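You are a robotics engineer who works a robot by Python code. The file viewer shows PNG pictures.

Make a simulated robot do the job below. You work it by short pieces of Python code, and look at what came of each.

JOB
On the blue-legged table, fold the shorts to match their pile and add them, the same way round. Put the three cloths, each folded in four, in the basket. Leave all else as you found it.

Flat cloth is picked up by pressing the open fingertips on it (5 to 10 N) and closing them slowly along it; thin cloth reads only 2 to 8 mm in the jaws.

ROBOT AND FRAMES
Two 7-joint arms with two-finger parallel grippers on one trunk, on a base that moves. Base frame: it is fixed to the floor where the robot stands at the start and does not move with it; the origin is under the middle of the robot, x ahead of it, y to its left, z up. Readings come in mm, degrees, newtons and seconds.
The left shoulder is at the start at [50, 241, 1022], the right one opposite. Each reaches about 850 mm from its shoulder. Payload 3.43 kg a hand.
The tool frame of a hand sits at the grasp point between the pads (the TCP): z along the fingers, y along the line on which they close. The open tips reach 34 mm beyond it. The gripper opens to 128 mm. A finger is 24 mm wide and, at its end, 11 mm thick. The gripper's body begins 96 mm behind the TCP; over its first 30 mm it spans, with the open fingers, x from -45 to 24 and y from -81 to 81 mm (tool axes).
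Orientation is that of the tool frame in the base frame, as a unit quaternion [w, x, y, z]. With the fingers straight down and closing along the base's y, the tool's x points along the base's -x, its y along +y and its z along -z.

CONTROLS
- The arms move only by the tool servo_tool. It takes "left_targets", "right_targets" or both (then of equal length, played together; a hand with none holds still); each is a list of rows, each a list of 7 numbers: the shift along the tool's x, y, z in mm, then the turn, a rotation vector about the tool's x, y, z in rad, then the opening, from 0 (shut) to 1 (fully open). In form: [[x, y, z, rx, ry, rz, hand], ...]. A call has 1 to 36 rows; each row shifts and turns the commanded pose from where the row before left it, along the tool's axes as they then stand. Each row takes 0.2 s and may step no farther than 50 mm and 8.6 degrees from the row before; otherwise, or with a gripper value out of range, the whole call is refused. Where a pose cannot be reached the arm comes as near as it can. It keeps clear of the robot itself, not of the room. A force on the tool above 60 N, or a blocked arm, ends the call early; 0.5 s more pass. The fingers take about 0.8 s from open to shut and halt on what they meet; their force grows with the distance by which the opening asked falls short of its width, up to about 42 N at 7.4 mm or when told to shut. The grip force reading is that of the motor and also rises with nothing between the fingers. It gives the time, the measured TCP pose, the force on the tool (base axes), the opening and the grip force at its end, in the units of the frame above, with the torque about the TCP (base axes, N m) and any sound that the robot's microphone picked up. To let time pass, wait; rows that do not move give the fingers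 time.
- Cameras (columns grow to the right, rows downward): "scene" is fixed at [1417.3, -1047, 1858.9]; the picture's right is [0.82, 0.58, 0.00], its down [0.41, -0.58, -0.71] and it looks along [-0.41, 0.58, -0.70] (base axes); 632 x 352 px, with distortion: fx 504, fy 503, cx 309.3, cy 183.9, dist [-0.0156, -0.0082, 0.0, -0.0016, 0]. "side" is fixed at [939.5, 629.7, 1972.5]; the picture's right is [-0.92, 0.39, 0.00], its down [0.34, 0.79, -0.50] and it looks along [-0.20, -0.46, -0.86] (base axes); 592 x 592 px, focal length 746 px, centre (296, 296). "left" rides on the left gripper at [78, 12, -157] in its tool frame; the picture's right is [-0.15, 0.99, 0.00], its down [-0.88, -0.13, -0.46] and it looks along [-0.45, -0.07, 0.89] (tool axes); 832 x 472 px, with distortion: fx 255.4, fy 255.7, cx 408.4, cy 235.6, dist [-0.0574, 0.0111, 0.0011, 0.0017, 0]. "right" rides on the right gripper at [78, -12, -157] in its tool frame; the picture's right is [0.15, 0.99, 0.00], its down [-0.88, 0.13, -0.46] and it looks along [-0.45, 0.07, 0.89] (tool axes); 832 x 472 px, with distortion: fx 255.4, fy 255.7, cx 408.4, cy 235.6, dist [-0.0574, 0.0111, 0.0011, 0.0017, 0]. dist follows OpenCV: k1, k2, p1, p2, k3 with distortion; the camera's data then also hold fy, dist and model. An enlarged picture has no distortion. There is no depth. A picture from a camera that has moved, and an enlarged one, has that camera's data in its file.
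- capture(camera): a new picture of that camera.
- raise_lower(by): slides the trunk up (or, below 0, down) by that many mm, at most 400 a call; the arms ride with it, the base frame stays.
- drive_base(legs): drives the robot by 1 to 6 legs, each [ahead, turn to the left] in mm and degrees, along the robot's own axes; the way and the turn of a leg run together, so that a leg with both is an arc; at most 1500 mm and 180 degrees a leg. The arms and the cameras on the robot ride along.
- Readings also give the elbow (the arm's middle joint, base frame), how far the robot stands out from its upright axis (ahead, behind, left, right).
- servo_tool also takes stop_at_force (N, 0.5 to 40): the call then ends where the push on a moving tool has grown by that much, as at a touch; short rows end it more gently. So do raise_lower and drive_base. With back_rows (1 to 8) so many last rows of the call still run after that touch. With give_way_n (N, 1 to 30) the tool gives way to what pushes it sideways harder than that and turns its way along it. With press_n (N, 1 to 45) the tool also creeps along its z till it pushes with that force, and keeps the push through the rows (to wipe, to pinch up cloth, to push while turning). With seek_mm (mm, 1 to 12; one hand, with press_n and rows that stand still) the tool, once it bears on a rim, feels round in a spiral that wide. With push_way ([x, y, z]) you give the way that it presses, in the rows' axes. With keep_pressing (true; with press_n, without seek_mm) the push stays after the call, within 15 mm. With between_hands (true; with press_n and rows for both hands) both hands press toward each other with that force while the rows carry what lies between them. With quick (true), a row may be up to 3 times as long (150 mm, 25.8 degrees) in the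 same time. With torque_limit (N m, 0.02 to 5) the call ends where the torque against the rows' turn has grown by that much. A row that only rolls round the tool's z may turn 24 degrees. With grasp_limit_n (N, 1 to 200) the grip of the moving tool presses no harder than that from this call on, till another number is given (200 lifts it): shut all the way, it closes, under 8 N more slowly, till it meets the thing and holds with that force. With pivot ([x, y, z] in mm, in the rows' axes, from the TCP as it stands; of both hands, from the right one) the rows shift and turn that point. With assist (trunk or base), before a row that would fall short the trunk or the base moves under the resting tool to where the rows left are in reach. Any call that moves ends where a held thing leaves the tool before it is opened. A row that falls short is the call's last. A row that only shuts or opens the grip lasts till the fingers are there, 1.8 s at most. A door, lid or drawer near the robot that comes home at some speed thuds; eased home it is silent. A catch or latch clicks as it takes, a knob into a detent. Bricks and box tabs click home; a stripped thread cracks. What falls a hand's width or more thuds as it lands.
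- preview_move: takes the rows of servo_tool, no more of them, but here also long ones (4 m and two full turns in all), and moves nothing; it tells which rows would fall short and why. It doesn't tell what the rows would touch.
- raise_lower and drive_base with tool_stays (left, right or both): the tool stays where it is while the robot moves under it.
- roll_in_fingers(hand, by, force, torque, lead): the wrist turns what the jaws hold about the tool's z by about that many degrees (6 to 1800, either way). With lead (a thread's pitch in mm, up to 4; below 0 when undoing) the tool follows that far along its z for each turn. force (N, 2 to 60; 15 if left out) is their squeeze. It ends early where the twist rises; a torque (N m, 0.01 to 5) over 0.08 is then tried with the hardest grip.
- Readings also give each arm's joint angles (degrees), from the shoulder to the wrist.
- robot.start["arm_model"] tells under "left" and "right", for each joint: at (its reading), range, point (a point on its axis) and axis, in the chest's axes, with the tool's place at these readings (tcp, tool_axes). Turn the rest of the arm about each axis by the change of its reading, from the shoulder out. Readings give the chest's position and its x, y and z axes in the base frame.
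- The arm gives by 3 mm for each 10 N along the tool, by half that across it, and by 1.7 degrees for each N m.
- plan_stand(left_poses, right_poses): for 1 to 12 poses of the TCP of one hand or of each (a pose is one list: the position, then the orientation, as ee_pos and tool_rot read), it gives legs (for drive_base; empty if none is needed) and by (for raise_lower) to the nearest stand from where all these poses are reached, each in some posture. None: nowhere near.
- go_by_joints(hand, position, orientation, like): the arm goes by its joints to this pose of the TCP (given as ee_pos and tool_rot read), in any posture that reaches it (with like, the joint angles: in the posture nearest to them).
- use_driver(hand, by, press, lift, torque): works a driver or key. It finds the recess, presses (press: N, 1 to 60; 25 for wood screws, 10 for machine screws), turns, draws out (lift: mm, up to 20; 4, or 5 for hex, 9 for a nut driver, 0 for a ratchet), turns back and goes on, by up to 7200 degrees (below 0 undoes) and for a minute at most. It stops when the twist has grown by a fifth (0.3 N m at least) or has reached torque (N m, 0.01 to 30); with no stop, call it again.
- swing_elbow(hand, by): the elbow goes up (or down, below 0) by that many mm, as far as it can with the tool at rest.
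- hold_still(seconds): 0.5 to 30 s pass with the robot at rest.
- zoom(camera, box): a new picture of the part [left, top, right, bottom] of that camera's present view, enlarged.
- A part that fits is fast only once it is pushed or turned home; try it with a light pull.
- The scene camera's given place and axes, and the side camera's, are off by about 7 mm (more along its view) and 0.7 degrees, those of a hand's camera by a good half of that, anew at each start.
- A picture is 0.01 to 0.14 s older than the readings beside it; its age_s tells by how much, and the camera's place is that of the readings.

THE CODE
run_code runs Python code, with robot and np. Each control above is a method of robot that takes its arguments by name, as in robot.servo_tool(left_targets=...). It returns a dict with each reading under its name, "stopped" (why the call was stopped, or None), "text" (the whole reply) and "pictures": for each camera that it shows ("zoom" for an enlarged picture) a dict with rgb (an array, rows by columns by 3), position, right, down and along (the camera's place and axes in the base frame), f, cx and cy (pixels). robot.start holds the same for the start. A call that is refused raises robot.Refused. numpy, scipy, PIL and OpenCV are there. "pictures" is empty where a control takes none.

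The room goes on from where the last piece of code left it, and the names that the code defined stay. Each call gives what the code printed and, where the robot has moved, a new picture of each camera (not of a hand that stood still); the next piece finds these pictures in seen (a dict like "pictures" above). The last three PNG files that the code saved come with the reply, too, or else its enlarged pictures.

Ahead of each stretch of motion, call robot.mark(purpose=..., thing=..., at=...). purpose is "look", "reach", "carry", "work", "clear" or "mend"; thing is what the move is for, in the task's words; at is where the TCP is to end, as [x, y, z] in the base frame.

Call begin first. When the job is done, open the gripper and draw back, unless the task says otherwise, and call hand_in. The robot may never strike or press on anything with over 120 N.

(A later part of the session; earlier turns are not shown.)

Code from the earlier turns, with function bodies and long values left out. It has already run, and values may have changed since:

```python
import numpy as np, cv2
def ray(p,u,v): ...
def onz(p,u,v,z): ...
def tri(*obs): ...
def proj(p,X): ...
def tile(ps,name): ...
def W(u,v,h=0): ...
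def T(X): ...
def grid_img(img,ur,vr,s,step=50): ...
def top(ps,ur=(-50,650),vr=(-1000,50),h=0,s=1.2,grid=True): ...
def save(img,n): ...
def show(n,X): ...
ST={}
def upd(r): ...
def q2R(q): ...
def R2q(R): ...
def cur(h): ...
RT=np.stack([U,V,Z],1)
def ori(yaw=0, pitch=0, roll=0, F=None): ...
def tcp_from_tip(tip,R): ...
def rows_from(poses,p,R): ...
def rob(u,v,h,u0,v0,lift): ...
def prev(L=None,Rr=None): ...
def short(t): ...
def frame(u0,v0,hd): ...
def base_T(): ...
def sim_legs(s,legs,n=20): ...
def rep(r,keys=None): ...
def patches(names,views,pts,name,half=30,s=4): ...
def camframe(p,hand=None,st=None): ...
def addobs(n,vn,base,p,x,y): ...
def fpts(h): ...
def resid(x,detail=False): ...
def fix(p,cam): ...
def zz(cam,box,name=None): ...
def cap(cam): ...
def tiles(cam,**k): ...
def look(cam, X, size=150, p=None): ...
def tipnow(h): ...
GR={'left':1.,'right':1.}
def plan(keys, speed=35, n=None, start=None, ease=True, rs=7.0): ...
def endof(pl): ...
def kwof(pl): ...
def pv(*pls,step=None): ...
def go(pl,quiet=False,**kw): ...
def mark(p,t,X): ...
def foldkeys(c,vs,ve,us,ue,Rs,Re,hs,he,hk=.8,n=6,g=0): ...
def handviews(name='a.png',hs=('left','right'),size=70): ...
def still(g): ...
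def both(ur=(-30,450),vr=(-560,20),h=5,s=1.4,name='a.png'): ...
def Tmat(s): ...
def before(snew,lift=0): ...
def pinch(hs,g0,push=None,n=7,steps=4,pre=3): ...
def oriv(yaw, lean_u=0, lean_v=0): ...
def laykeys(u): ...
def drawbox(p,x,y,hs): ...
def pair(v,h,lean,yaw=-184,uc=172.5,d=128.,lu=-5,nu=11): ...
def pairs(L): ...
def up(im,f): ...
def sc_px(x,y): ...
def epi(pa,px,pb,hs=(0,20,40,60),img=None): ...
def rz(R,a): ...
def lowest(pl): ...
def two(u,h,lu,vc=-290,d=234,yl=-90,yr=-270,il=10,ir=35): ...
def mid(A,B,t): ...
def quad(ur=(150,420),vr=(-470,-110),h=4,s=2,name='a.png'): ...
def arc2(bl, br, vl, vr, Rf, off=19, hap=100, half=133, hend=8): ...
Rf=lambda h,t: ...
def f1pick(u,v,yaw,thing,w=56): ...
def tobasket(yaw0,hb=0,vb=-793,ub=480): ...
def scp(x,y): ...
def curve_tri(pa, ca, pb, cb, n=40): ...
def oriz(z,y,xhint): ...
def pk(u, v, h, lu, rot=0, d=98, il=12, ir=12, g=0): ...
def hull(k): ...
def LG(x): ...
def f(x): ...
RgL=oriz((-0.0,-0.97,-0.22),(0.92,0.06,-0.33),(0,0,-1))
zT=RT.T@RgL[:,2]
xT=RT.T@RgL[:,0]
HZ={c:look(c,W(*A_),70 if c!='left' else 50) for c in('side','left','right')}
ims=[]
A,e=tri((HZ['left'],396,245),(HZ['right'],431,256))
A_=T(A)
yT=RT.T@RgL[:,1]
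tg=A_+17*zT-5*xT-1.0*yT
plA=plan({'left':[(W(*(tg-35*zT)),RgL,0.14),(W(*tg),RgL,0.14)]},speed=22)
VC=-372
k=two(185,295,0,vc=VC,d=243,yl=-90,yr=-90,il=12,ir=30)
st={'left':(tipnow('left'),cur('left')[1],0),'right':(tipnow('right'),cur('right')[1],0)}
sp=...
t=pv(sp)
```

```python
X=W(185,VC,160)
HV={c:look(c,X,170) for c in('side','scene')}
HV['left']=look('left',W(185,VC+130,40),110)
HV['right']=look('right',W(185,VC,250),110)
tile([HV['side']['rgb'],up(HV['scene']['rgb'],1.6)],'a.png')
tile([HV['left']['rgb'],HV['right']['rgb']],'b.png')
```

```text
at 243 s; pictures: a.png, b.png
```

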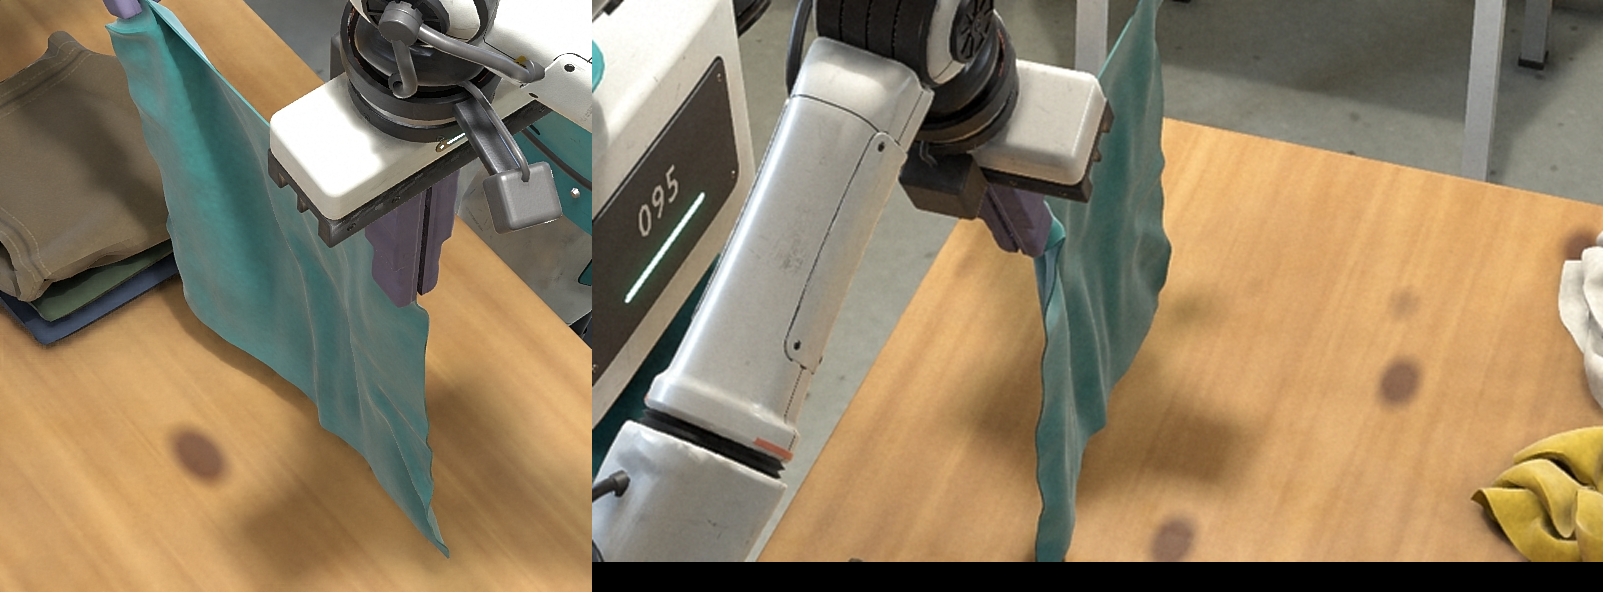

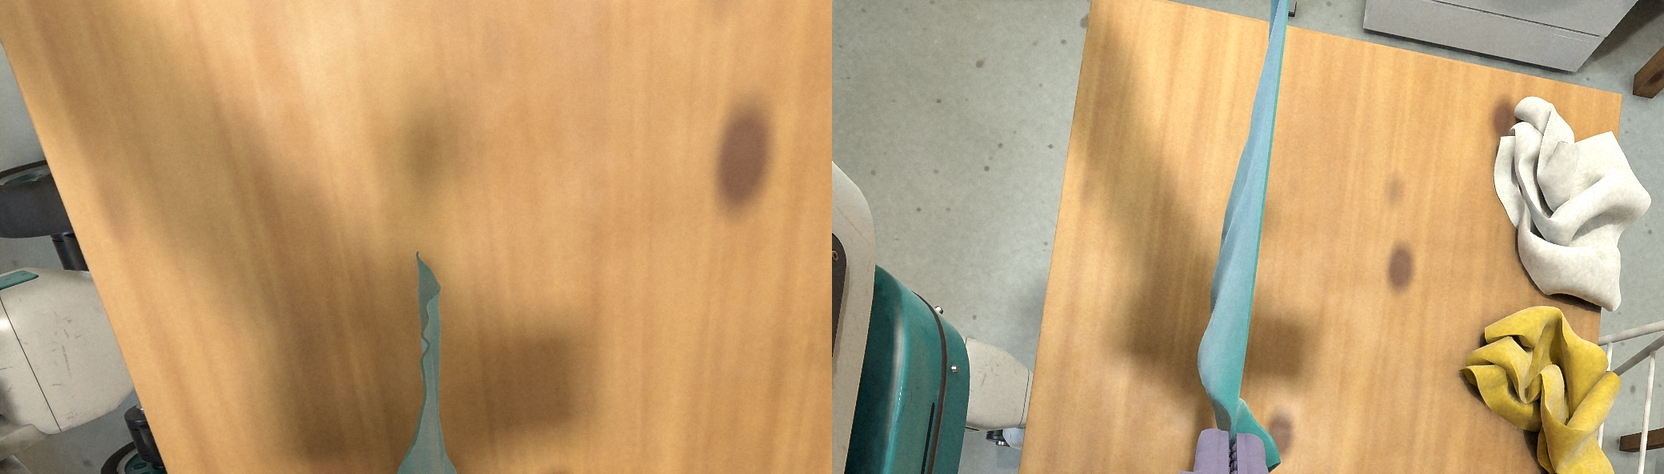

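```python
BL,e=tri((HV['side'],448,557),(HV['left'],417,252)); print('BL',T(BL),e)
X=tipnow('right')
G={c:look(c,X+[0,0,-20],55) for c in('side','scene','right')}
tile([G['side']['rgb'],G['scene']['rgb']],'a.png')
X=W(185,VC-130,40)
Hb={c:look(c,X,70) for c in('side','scene')}
tile([Hb['side']['rgb'],Hb['scene']['rgb']],'b.png')
save(G['right']['rgb'],'c.png')
```

```text
BL [ 183.3 -245.9   33.8] [0.2, 0.2]
at 243 s; pictures: a.png, b.png, c.png
```

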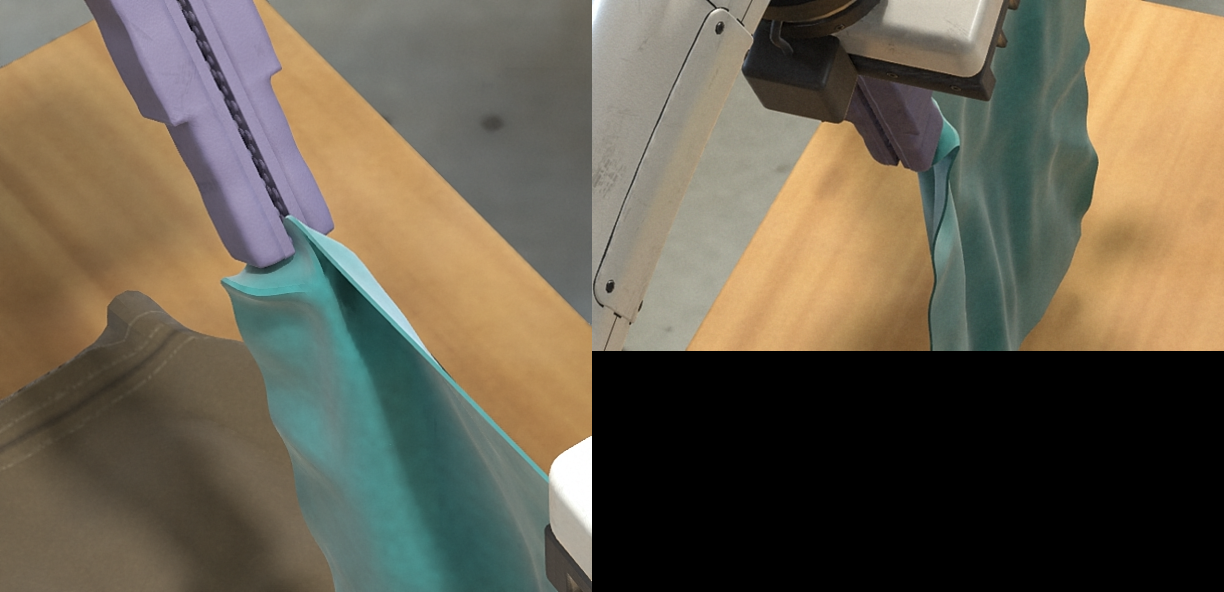

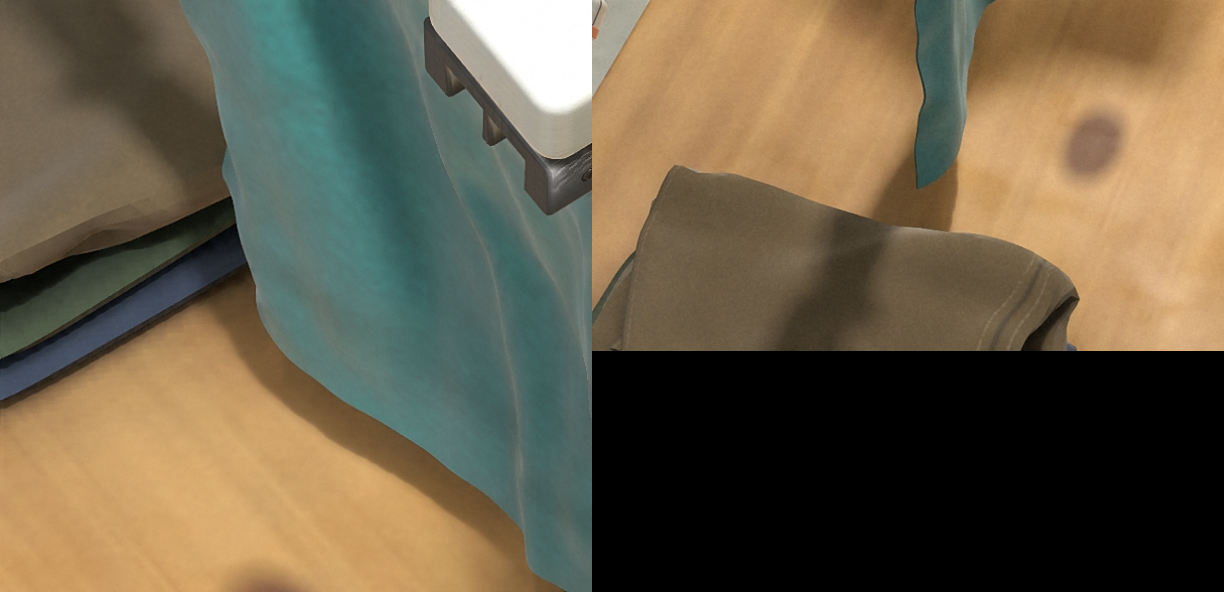

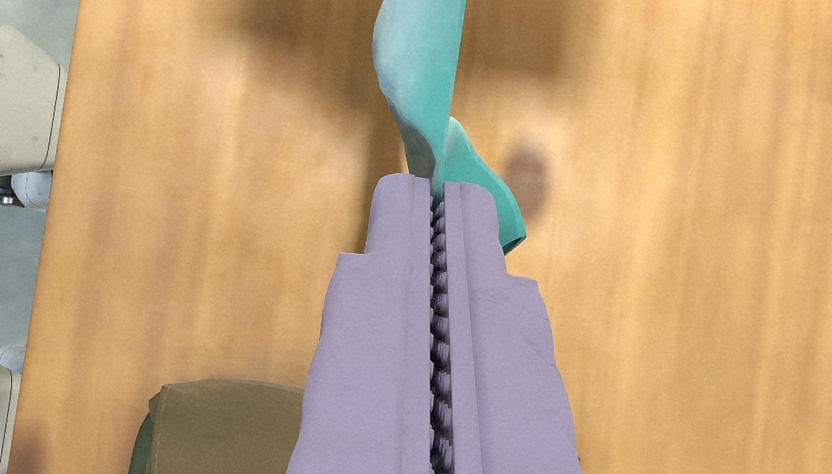

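```python
BR,e=tri((Hb['side'],226,148),(Hb['scene'],326,187)); print('BR',T(BR),e)
K,e=tri((G['side'],222,283),(G['scene'],366,146),(G['right'],525,238)); print('kink',T(K),e)
K,e=tri((G['side'],290,218),(G['right'],437,205)); print('grip',T(K),e)
K,e=tri((G['side'],310,295),(G['right'],452,118)); print('kink2',T(K),e)
curve_tri(Hb['scene'],[(326,187),(345,178),(365,155),(372,110)],Hb['side'],[(226,148),(225,180),(245,240),(258,305),(285,355),(350,405),(450,465),(520,520)])
print(T(tipnow('right')))
```

```text
BR [ 190.9 -536.    77. ] [10.1, 10.1]
kink [ 205.4 -492.4  295.6] [0.6, 1.3, 1.1]
grip [ 184.4 -489.4  307.2] [1.6, 1.6]
kink2 [ 188.9 -470.2  297.7] [1.7, 1.7]
(326, 187) [ 192.5 -514.6   48.3] [0.0, 0.0]
(345, 178) [ 197.8 -503.5   44.5] [0.0, 0.0]
(365, 155) [ 201.2 -485.2   42.4] [0.0, 0.0]
(372, 110) [ 205.  -485.2   74.2] [0.0, 0.0]
[ 184.8 -493.6  294.9]
at 243 s; pictures: none, as the robot has not moved
```

```python
def tw(u,h,lu,d=241,dh=0,du=0,il=12,ir=22,vc=None,g=0,yl=-90,yr=-90):
    vc=VC if vc is None else vc
    return {'left':(W(u+du/2,vc+d/2,h+dh/2),oriv(yl,lu,-il),g),'right':(W(u-du/2,vc-d/2,h-dh/2),oriv(yr,lu,ir),g)}
lay=plan(pairs([tw(205,262,0,dh=8),tw(255,205,-5,dh=6),tw(320,145,-8,dh=4),tw(388,100,-5,dh=2)]),speed=22)
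back=plan(pairs([tw(340,110,5),tw(280,92,15),tw(235,52,22),tw(216,12,26)]),start=endof(lay),speed=20)
print(pv(lay,back))
for h,v in hull(tw(216,12,26)).items(): print(h,v[np.argsort(v[:,2])[:3]])
```

```text
[[16, 13] rows->29] every row is in reach
left [[  86.2 -211.1   86.6]
 [  86.2 -278.6  100.9]
 [  66.9 -202.9  125.3]]
right [[  86.2 -564.7   70.6]
 [  86.2 -500.7   96.4]
 [  66.9 -579.5  107.2]]
at 243 s; pictures: scene, side
```

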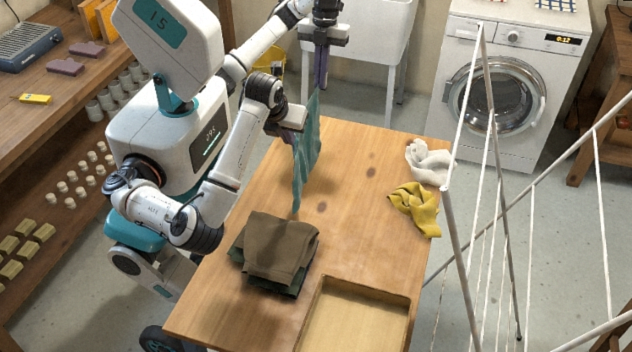

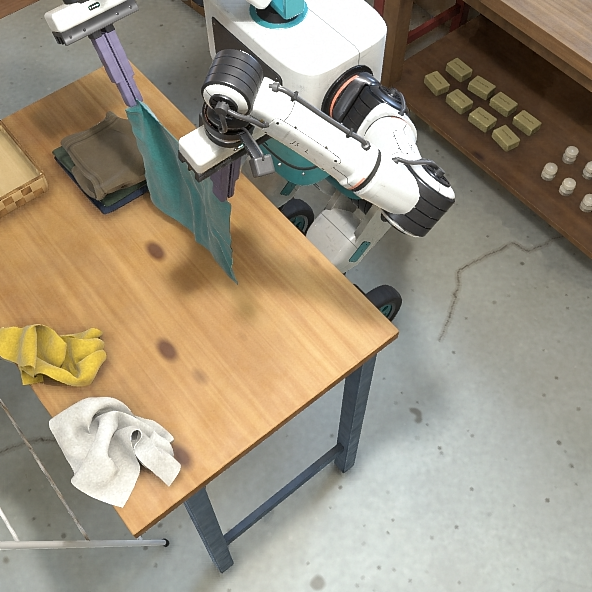

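```python
VC=-368
lay=plan(pairs([tw(205,262,0,dh=8),tw(255,205,-5,dh=6),tw(320,145,-8,dh=4),tw(388,100,-5,dh=2)]),speed=22)
mark('work','teal cloth',lay['left'][-1][0])
r=go(lay)
both(ur=(120,460),vr=(-560,-190),h=2,s=2,name='a.png')
```

```text
t=246.7 stopped=None
 left: tipT=[ 389.2 -247.2  100.9] w=1.8 gf=41.9 F=[-1.2, -0.7, 0.1] q=[106.6, 31.7, -98.9, 52.7, 114.3, -98.5, -67.7] el=[ 128.7 -104.3  316.5]
 right: tipT=[ 388.5 -487.5   99.1] w=1.4 gf=42.0 F=[2.3, 1.1, 0.1] q=[95.1, 6.7, -74.5, 44.7, -77.1, 95.0, -50.3] el=[ 171.  -750.   273.5]
  ["left joints allow a turn about the tool's z of: [100.0, -250.0]", "right joints allow a turn about the tool's z of: [220.0, -120.0]"]
at 247 s; pictures: scene, right, left, side, a.png
```

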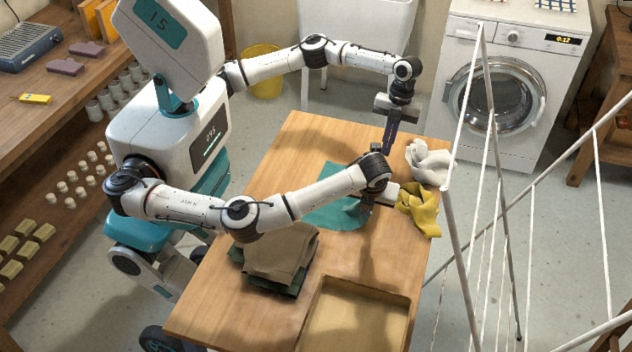

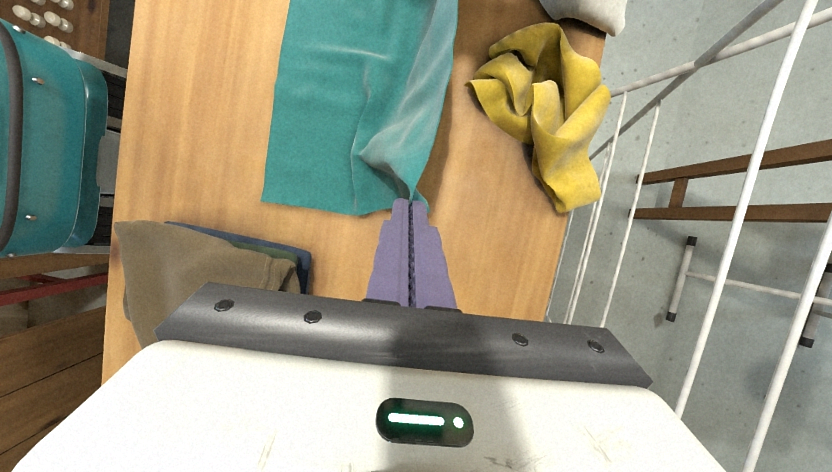

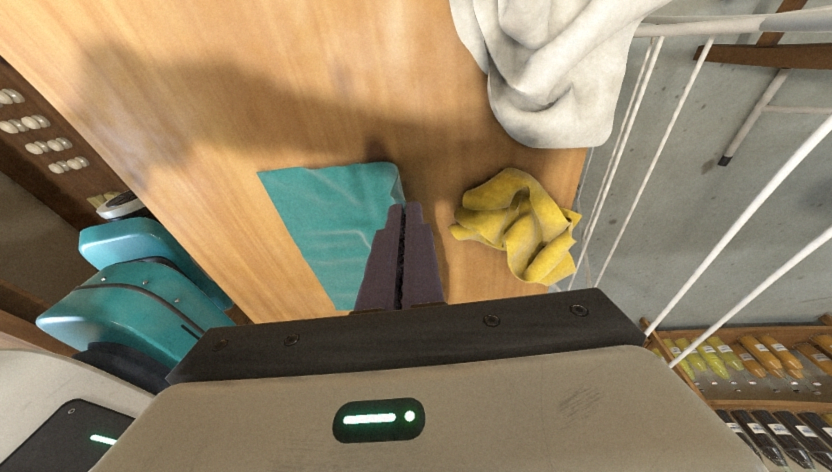

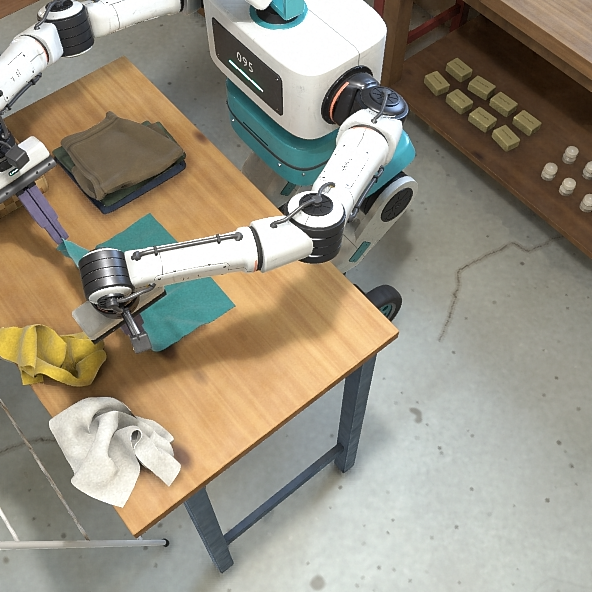

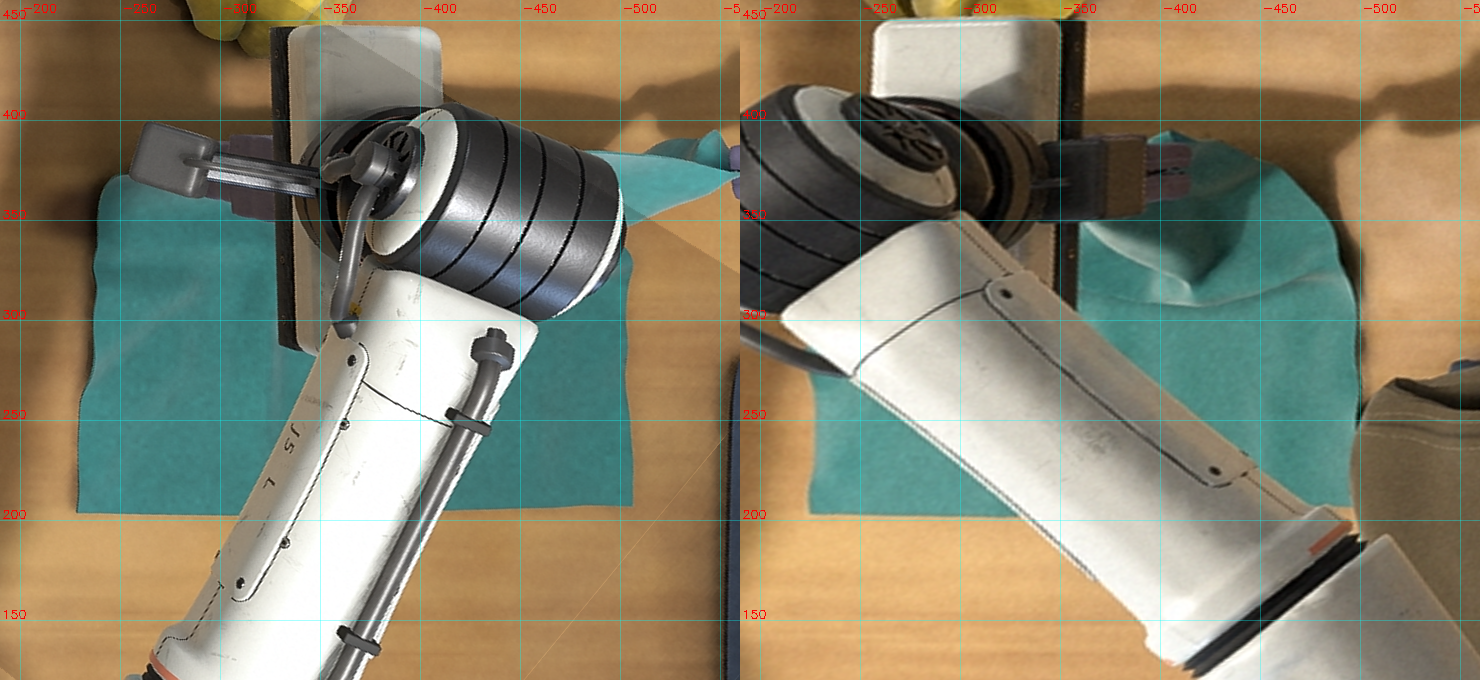

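```python
back=plan(pairs([tw(345,112,5,vc=-364,d=242),tw(285,96,15,vc=-361,d=243),tw(240,56,22,vc=-360,d=243),tw(221,13,26,vc=-360,d=243,du=-4)]),speed=18)
t=pv(back); print(t)
mark('work','teal cloth',back['left'][-1][0])
if 'every row' in t: r=go(back)
quad(ur=(170,400),vr=(-550,-190),h=4,s=2,name='a.png')
```

```text
[[14] rows->14] every row is in reach
t=250.0 stopped=None
 left: tipT=[ 218.  -239.1   13.6] w=1.8 gf=42.0 F=[0.3, 1.6, -1.2] q=[105.3, 82.4, -103.5, 140.5, 75.2, -66.7, -25.2] el=[-75.4  55.2 253.5]
 right: tipT=[ 222.7 -480.7   12.7] w=1.4 gf=42.3 F=[2.6, 2.0, 0.7] q=[87.3, 30.0, -88.4, 130.8, -122.0, 76.8, 18.7] el=[ 140.3 -871.2  229.5]
  ["left joints allow a turn about the tool's z of: [140.0, -190.0]", "right joints allow a turn about the tool's z of: [190.0, -280.0]"]
at 250 s; pictures: scene, right, left, side, a.png
```

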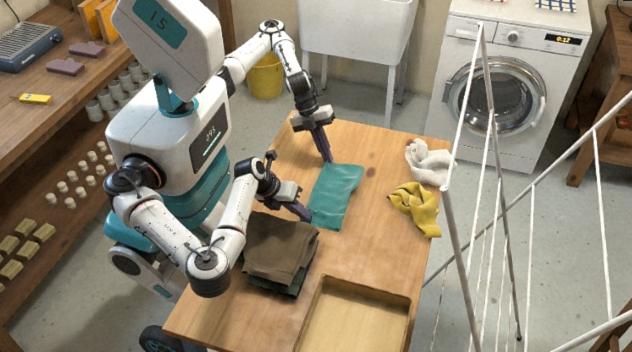

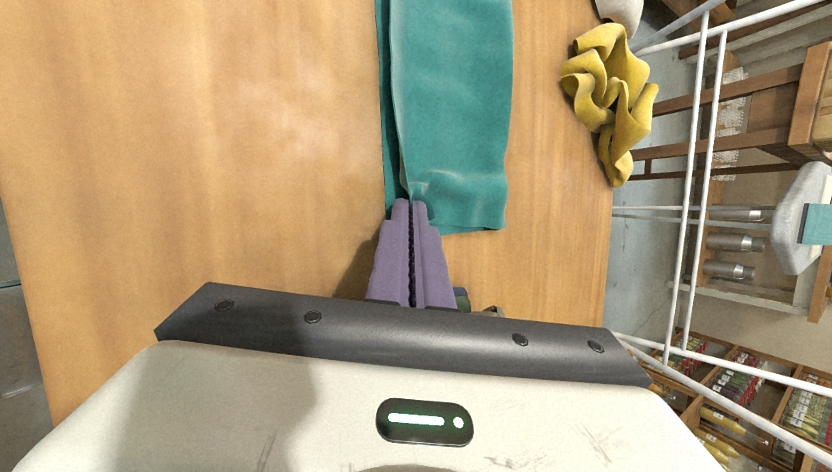

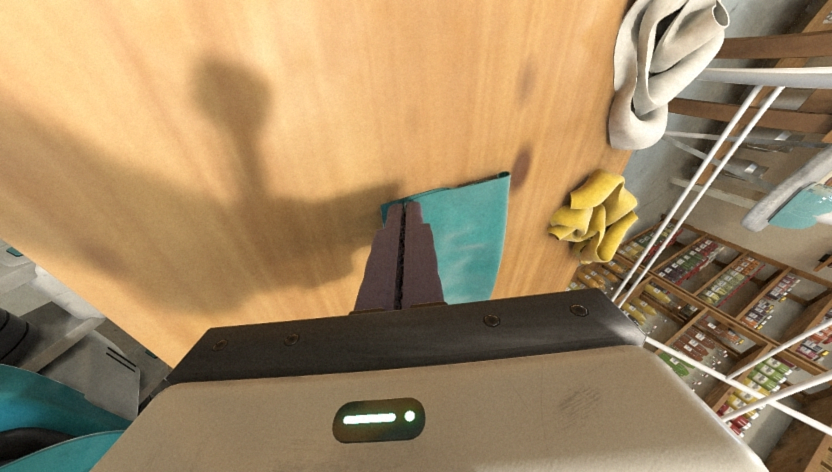

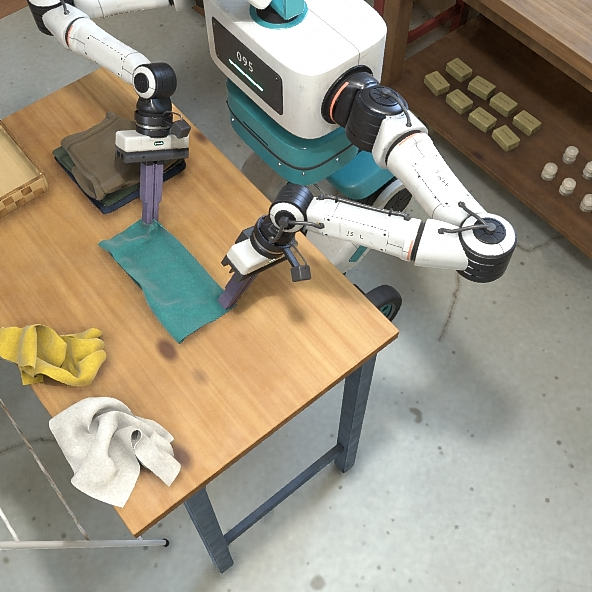

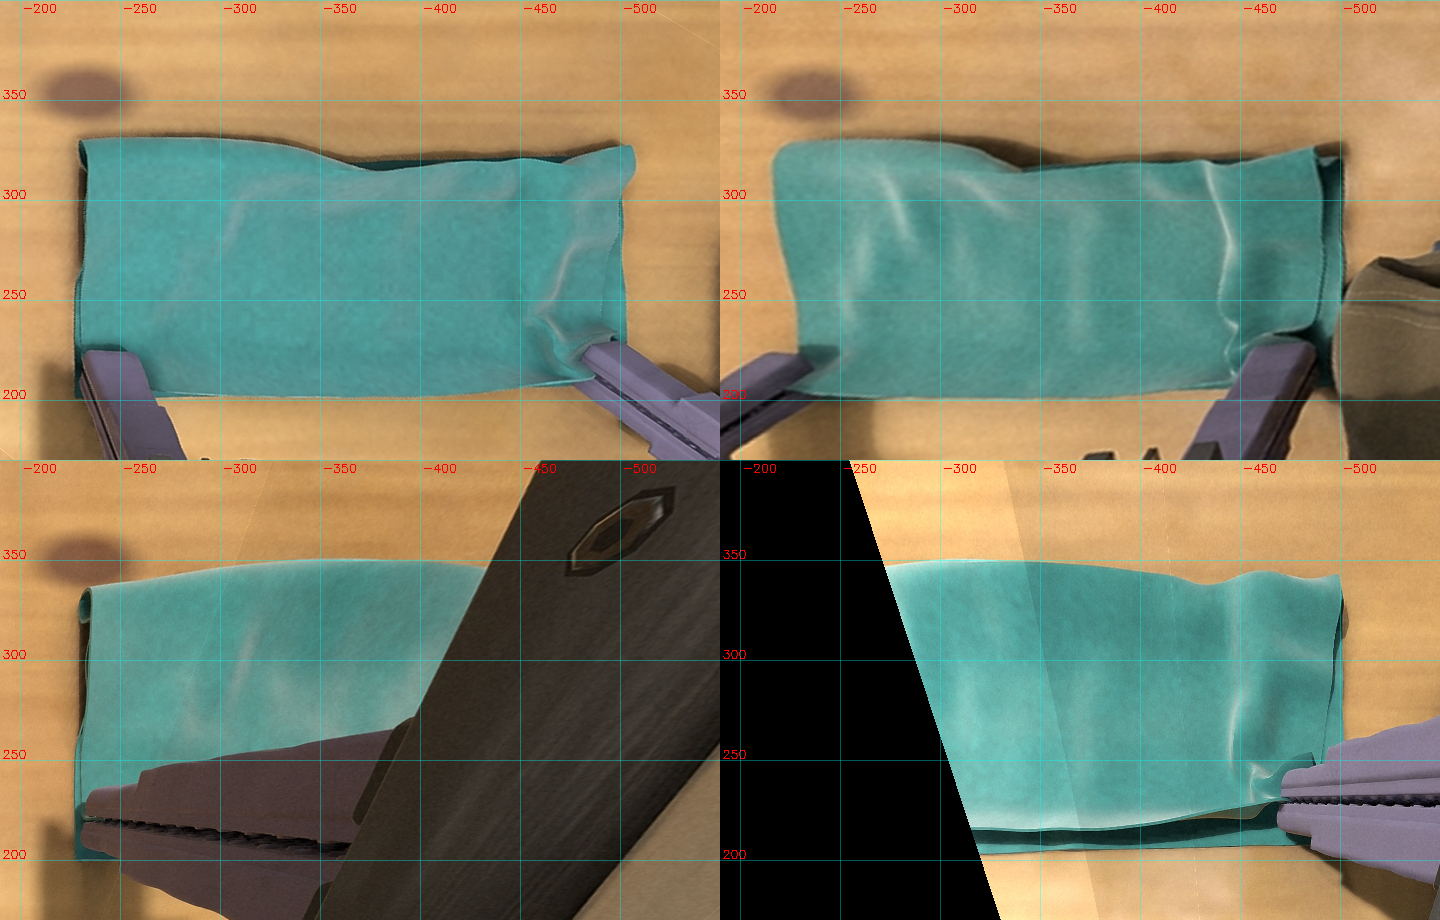

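```python
def pp(uc,v,h,d=94,lean=12,g=0.45,rot=0,lv=0):
    a=np.radians(rot); e=np.array([np.cos(a),np.sin(a)])*d/2
    return {'left':(W(uc+e[0],v+e[1],h),rz(oriv(-180,-lean,lv),rot),g),'right':(W(uc-e[0],v-e[1],h),rz(oriv(-180,lean,lv),rot),g)}
RL,RR=cur('left')[1],cur('right')[1]
tl,tr=T(tipnow('left')),T(tipnow('right'))
rel=plan({'left':[(W(*(tl+[-1,1,3])),RL,0.125)],'right':[(W(*(tr+[-1,-2,3])),RR,0.125)]},n=3,ease=False)
k=pp(268,-366,75)
off=plan({'left':[(W(*(tl+[-22,14,4])),RL,0.125),(W(205,-222,70),mid(RL,k['left'][1],.15),0.2),(W(290,-280,105),mid(RL,k['left'][1],.65),0.38),k['left']],
          'right':[(W(*(tr+[-24,-17,5])),RR,0.125),(W(200,-490,75),mid(RR,k['right'][1],.15),0.2),(W(208,-440,105),mid(RR,k['right'][1],.65),0.38),k['right']]},start=endof(rel),speed=22)
dn=plan(pairs([pp(268,-366,9)]),start=endof(off))
print(pv(rel,off,dn),lowest(off))
up_=plan(pairs([pp(268,-366,110,g=0),pp(275,-400,190,g=0,rot=30),pp(300,-450,215,g=0,rot=70)]),start=endof(dn))
print(pv(rel,off,dn,up_))
```

```text
[[3, 18, 4] rows->25] every row is in reach {'left': 92, 'right': 74}
[[3, 18, 4, 15] rows->36] every row is in reach
at 250 s; pictures: scene, side
```

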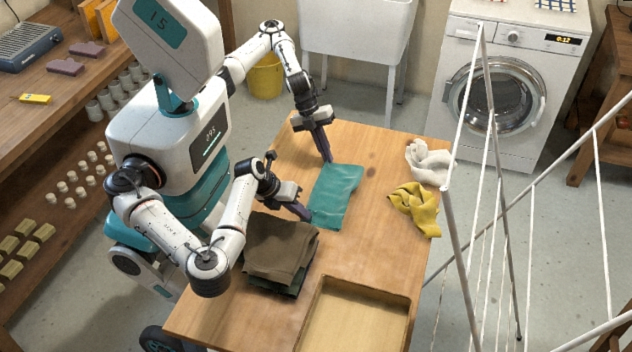

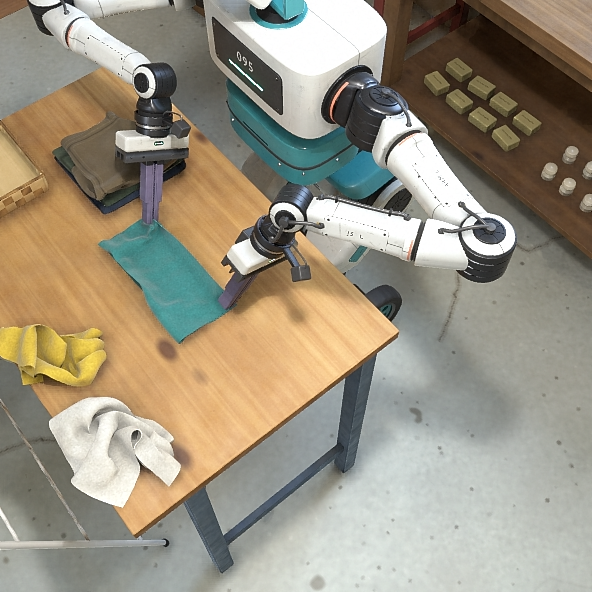

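```python
mark('clear','teal cloth',off['left'][5][0])
first={h:rel[h]+off[h][:6] for h in rel}; second={h:off[h][6:] for h in off}
allp={h:rel[h]+off[h] for h in rel}
r=go(allp)
quad(ur=(170,400),vr=(-550,-190),h=4,s=2,name='a.png')
```

```text
t=254.9 stopped=None
 left: tipT=[ 314.6 -366.4   75.5] w=55.6 gf=0.0 F=[-0.1, -1.0, -0.5] q=[105.3, 20.5, -97.9, 67.8, 113.1, -101.2, -132.0] el=[ 151.8 -160.2  317.5]
 right: tipT=[ 221.4 -365.8   74.9] w=58.4 gf=0.0 F=[0.1, 0.6, 1.5] q=[100.4, -9.5, -82.5, 82.3, -92.8, 97.8, 91.8] el=[ 159.5 -662.1  299.4]
  ["left joints allow a turn about the tool's z of: [40.0, -320.0]", "right joints allow a turn about the tool's z of: [80.0, -260.0]"]
at 255 s; pictures: scene, right, left, side, a.png
```

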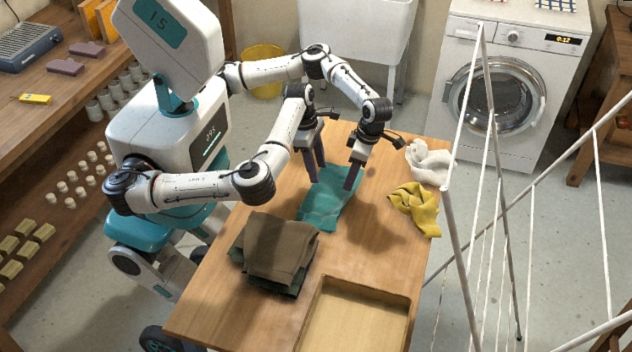

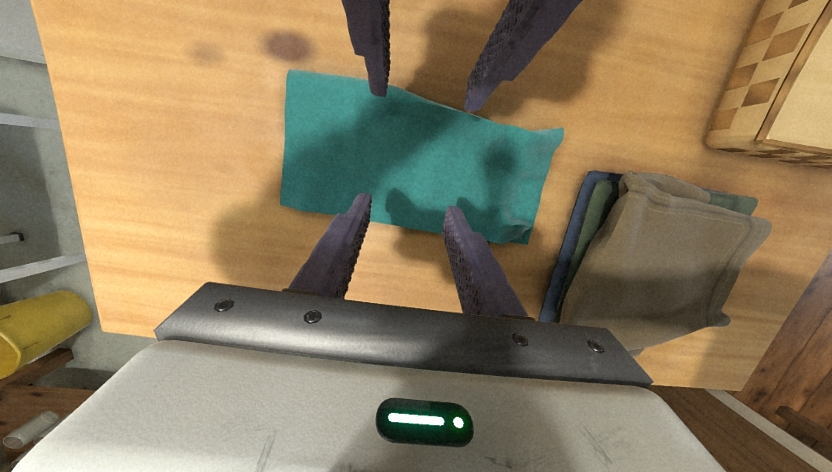

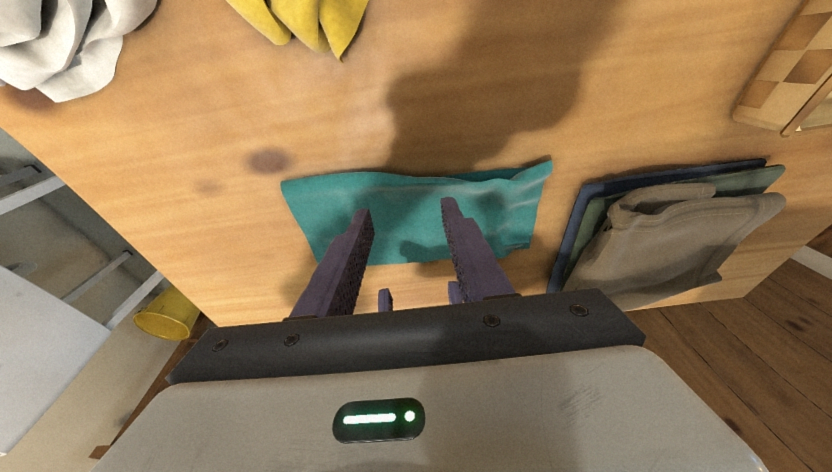

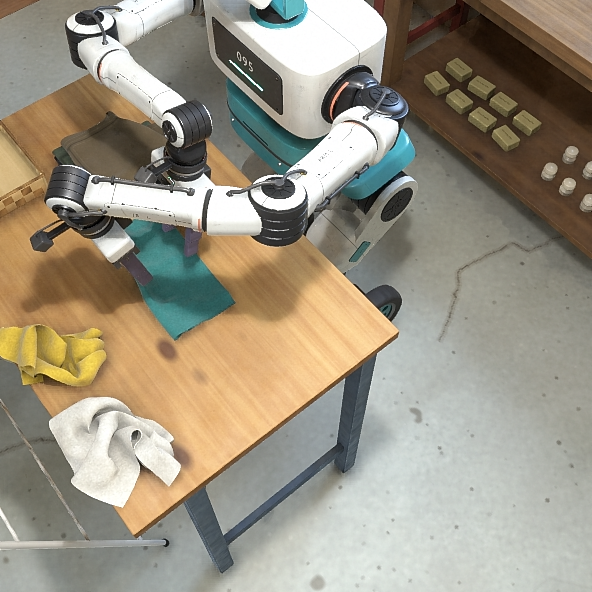

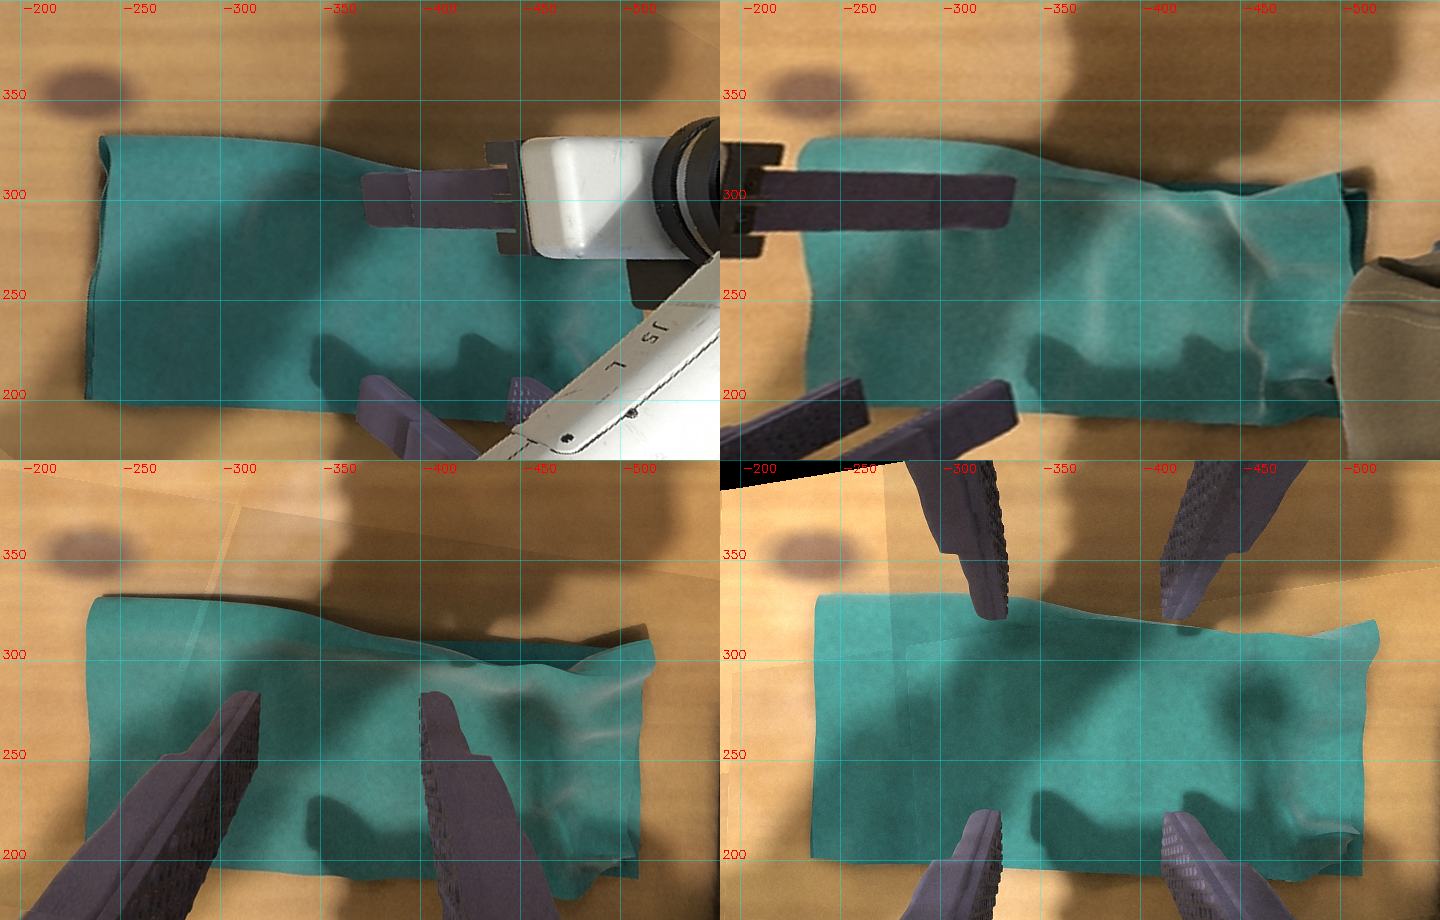

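```python
a=look('right',W(240,-480,5),75); b=look('left',W(300,-440,8),80)
tile([a['rgb'],b['rgb']],'a.png')
c=look('scene',W(260,-450,8),70); save(up(c['rgb'],2),'b.png')
```

```text
at 255 s; pictures: a.png, b.png
```

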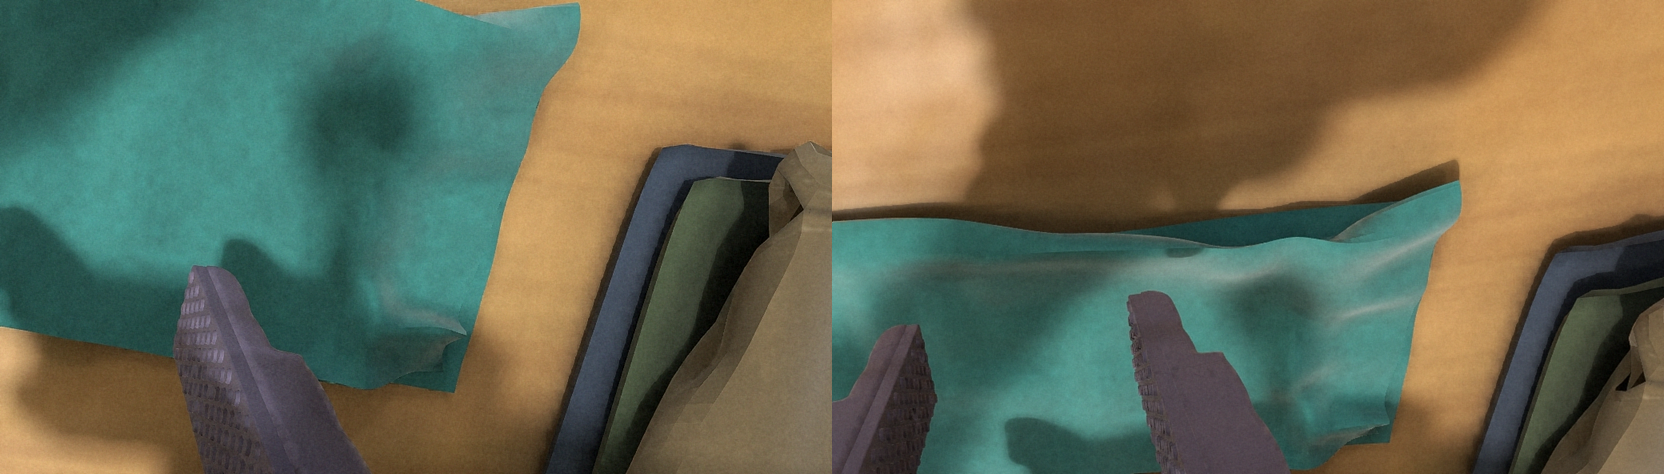

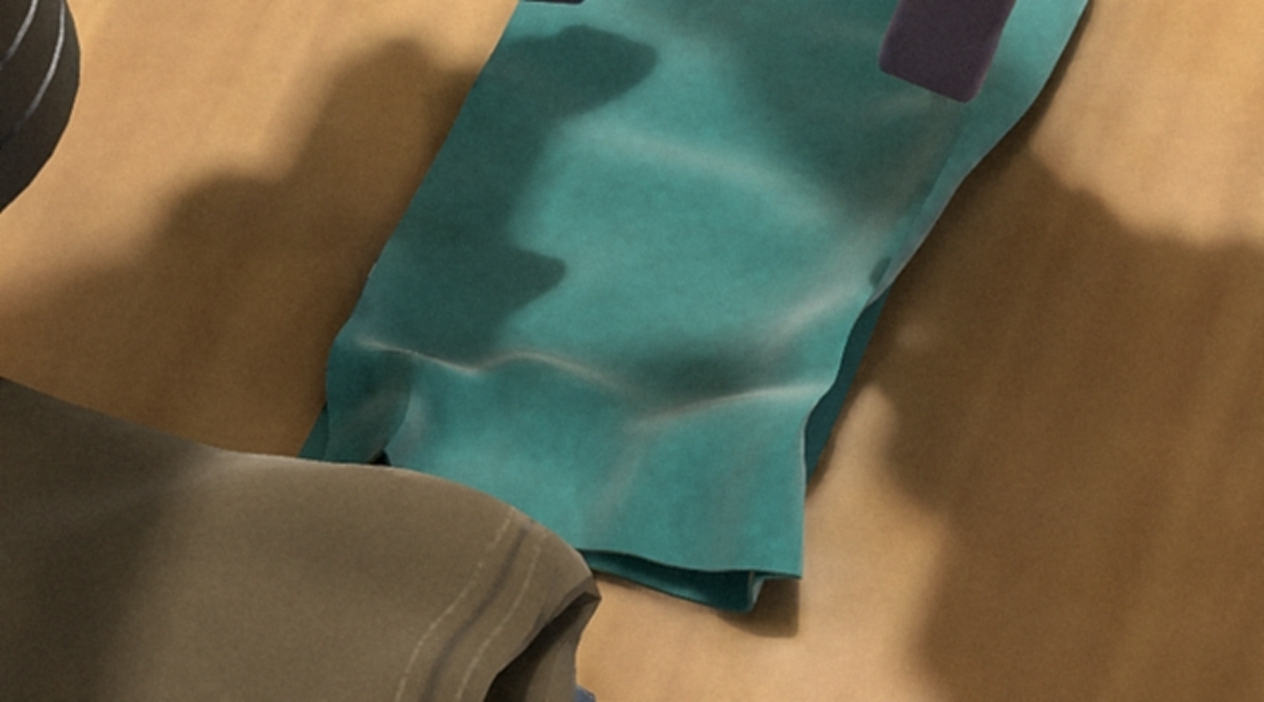

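```python
k=pp(255,-373,11,d=90,lean=13,g=0.43,rot=-2)
dn=plan(pairs([k]),speed=25)
t=pv(dn); print(t)
if 'every row' in t:
    mark('reach','teal cloth',dn['left'][-1][0])
    r=go(dn,quiet=True)
    mark('work','teal cloth',dn['left'][-1][0])
    r=pinch(['left','right'],0.43,n=7)
handviews('a.png',size=70)
```

```text
[[5] rows->5] every row is in reach
  ["left joints allow a turn about the tool's z of: [40.0, -320.0]", "right joints allow a turn about the tool's z of: [70.0, -270.0]"]
t=265.0 stopped=None
 left: tipT=[ 298.1 -375.3    7.8] w=6.3 gf=13.9 F=[-1.6, -1.9, 7.9] q=[99.1, 21.5, -99.7, 73.7, 109.8, -94.8, -130.9] el=[ 156.3 -155.3  285.5]
 right: tipT=[ 212.  -371.6    7.2] w=4.2 gf=41.9 F=[1.5, 0.8, 6.6] q=[94.5, -8.1, -89.1, 88.7, -98.7, 92.3, 98.3] el=[ 165.8 -669.1  266.5]
at 265 s; pictures: scene, right, left, side, a.png
```

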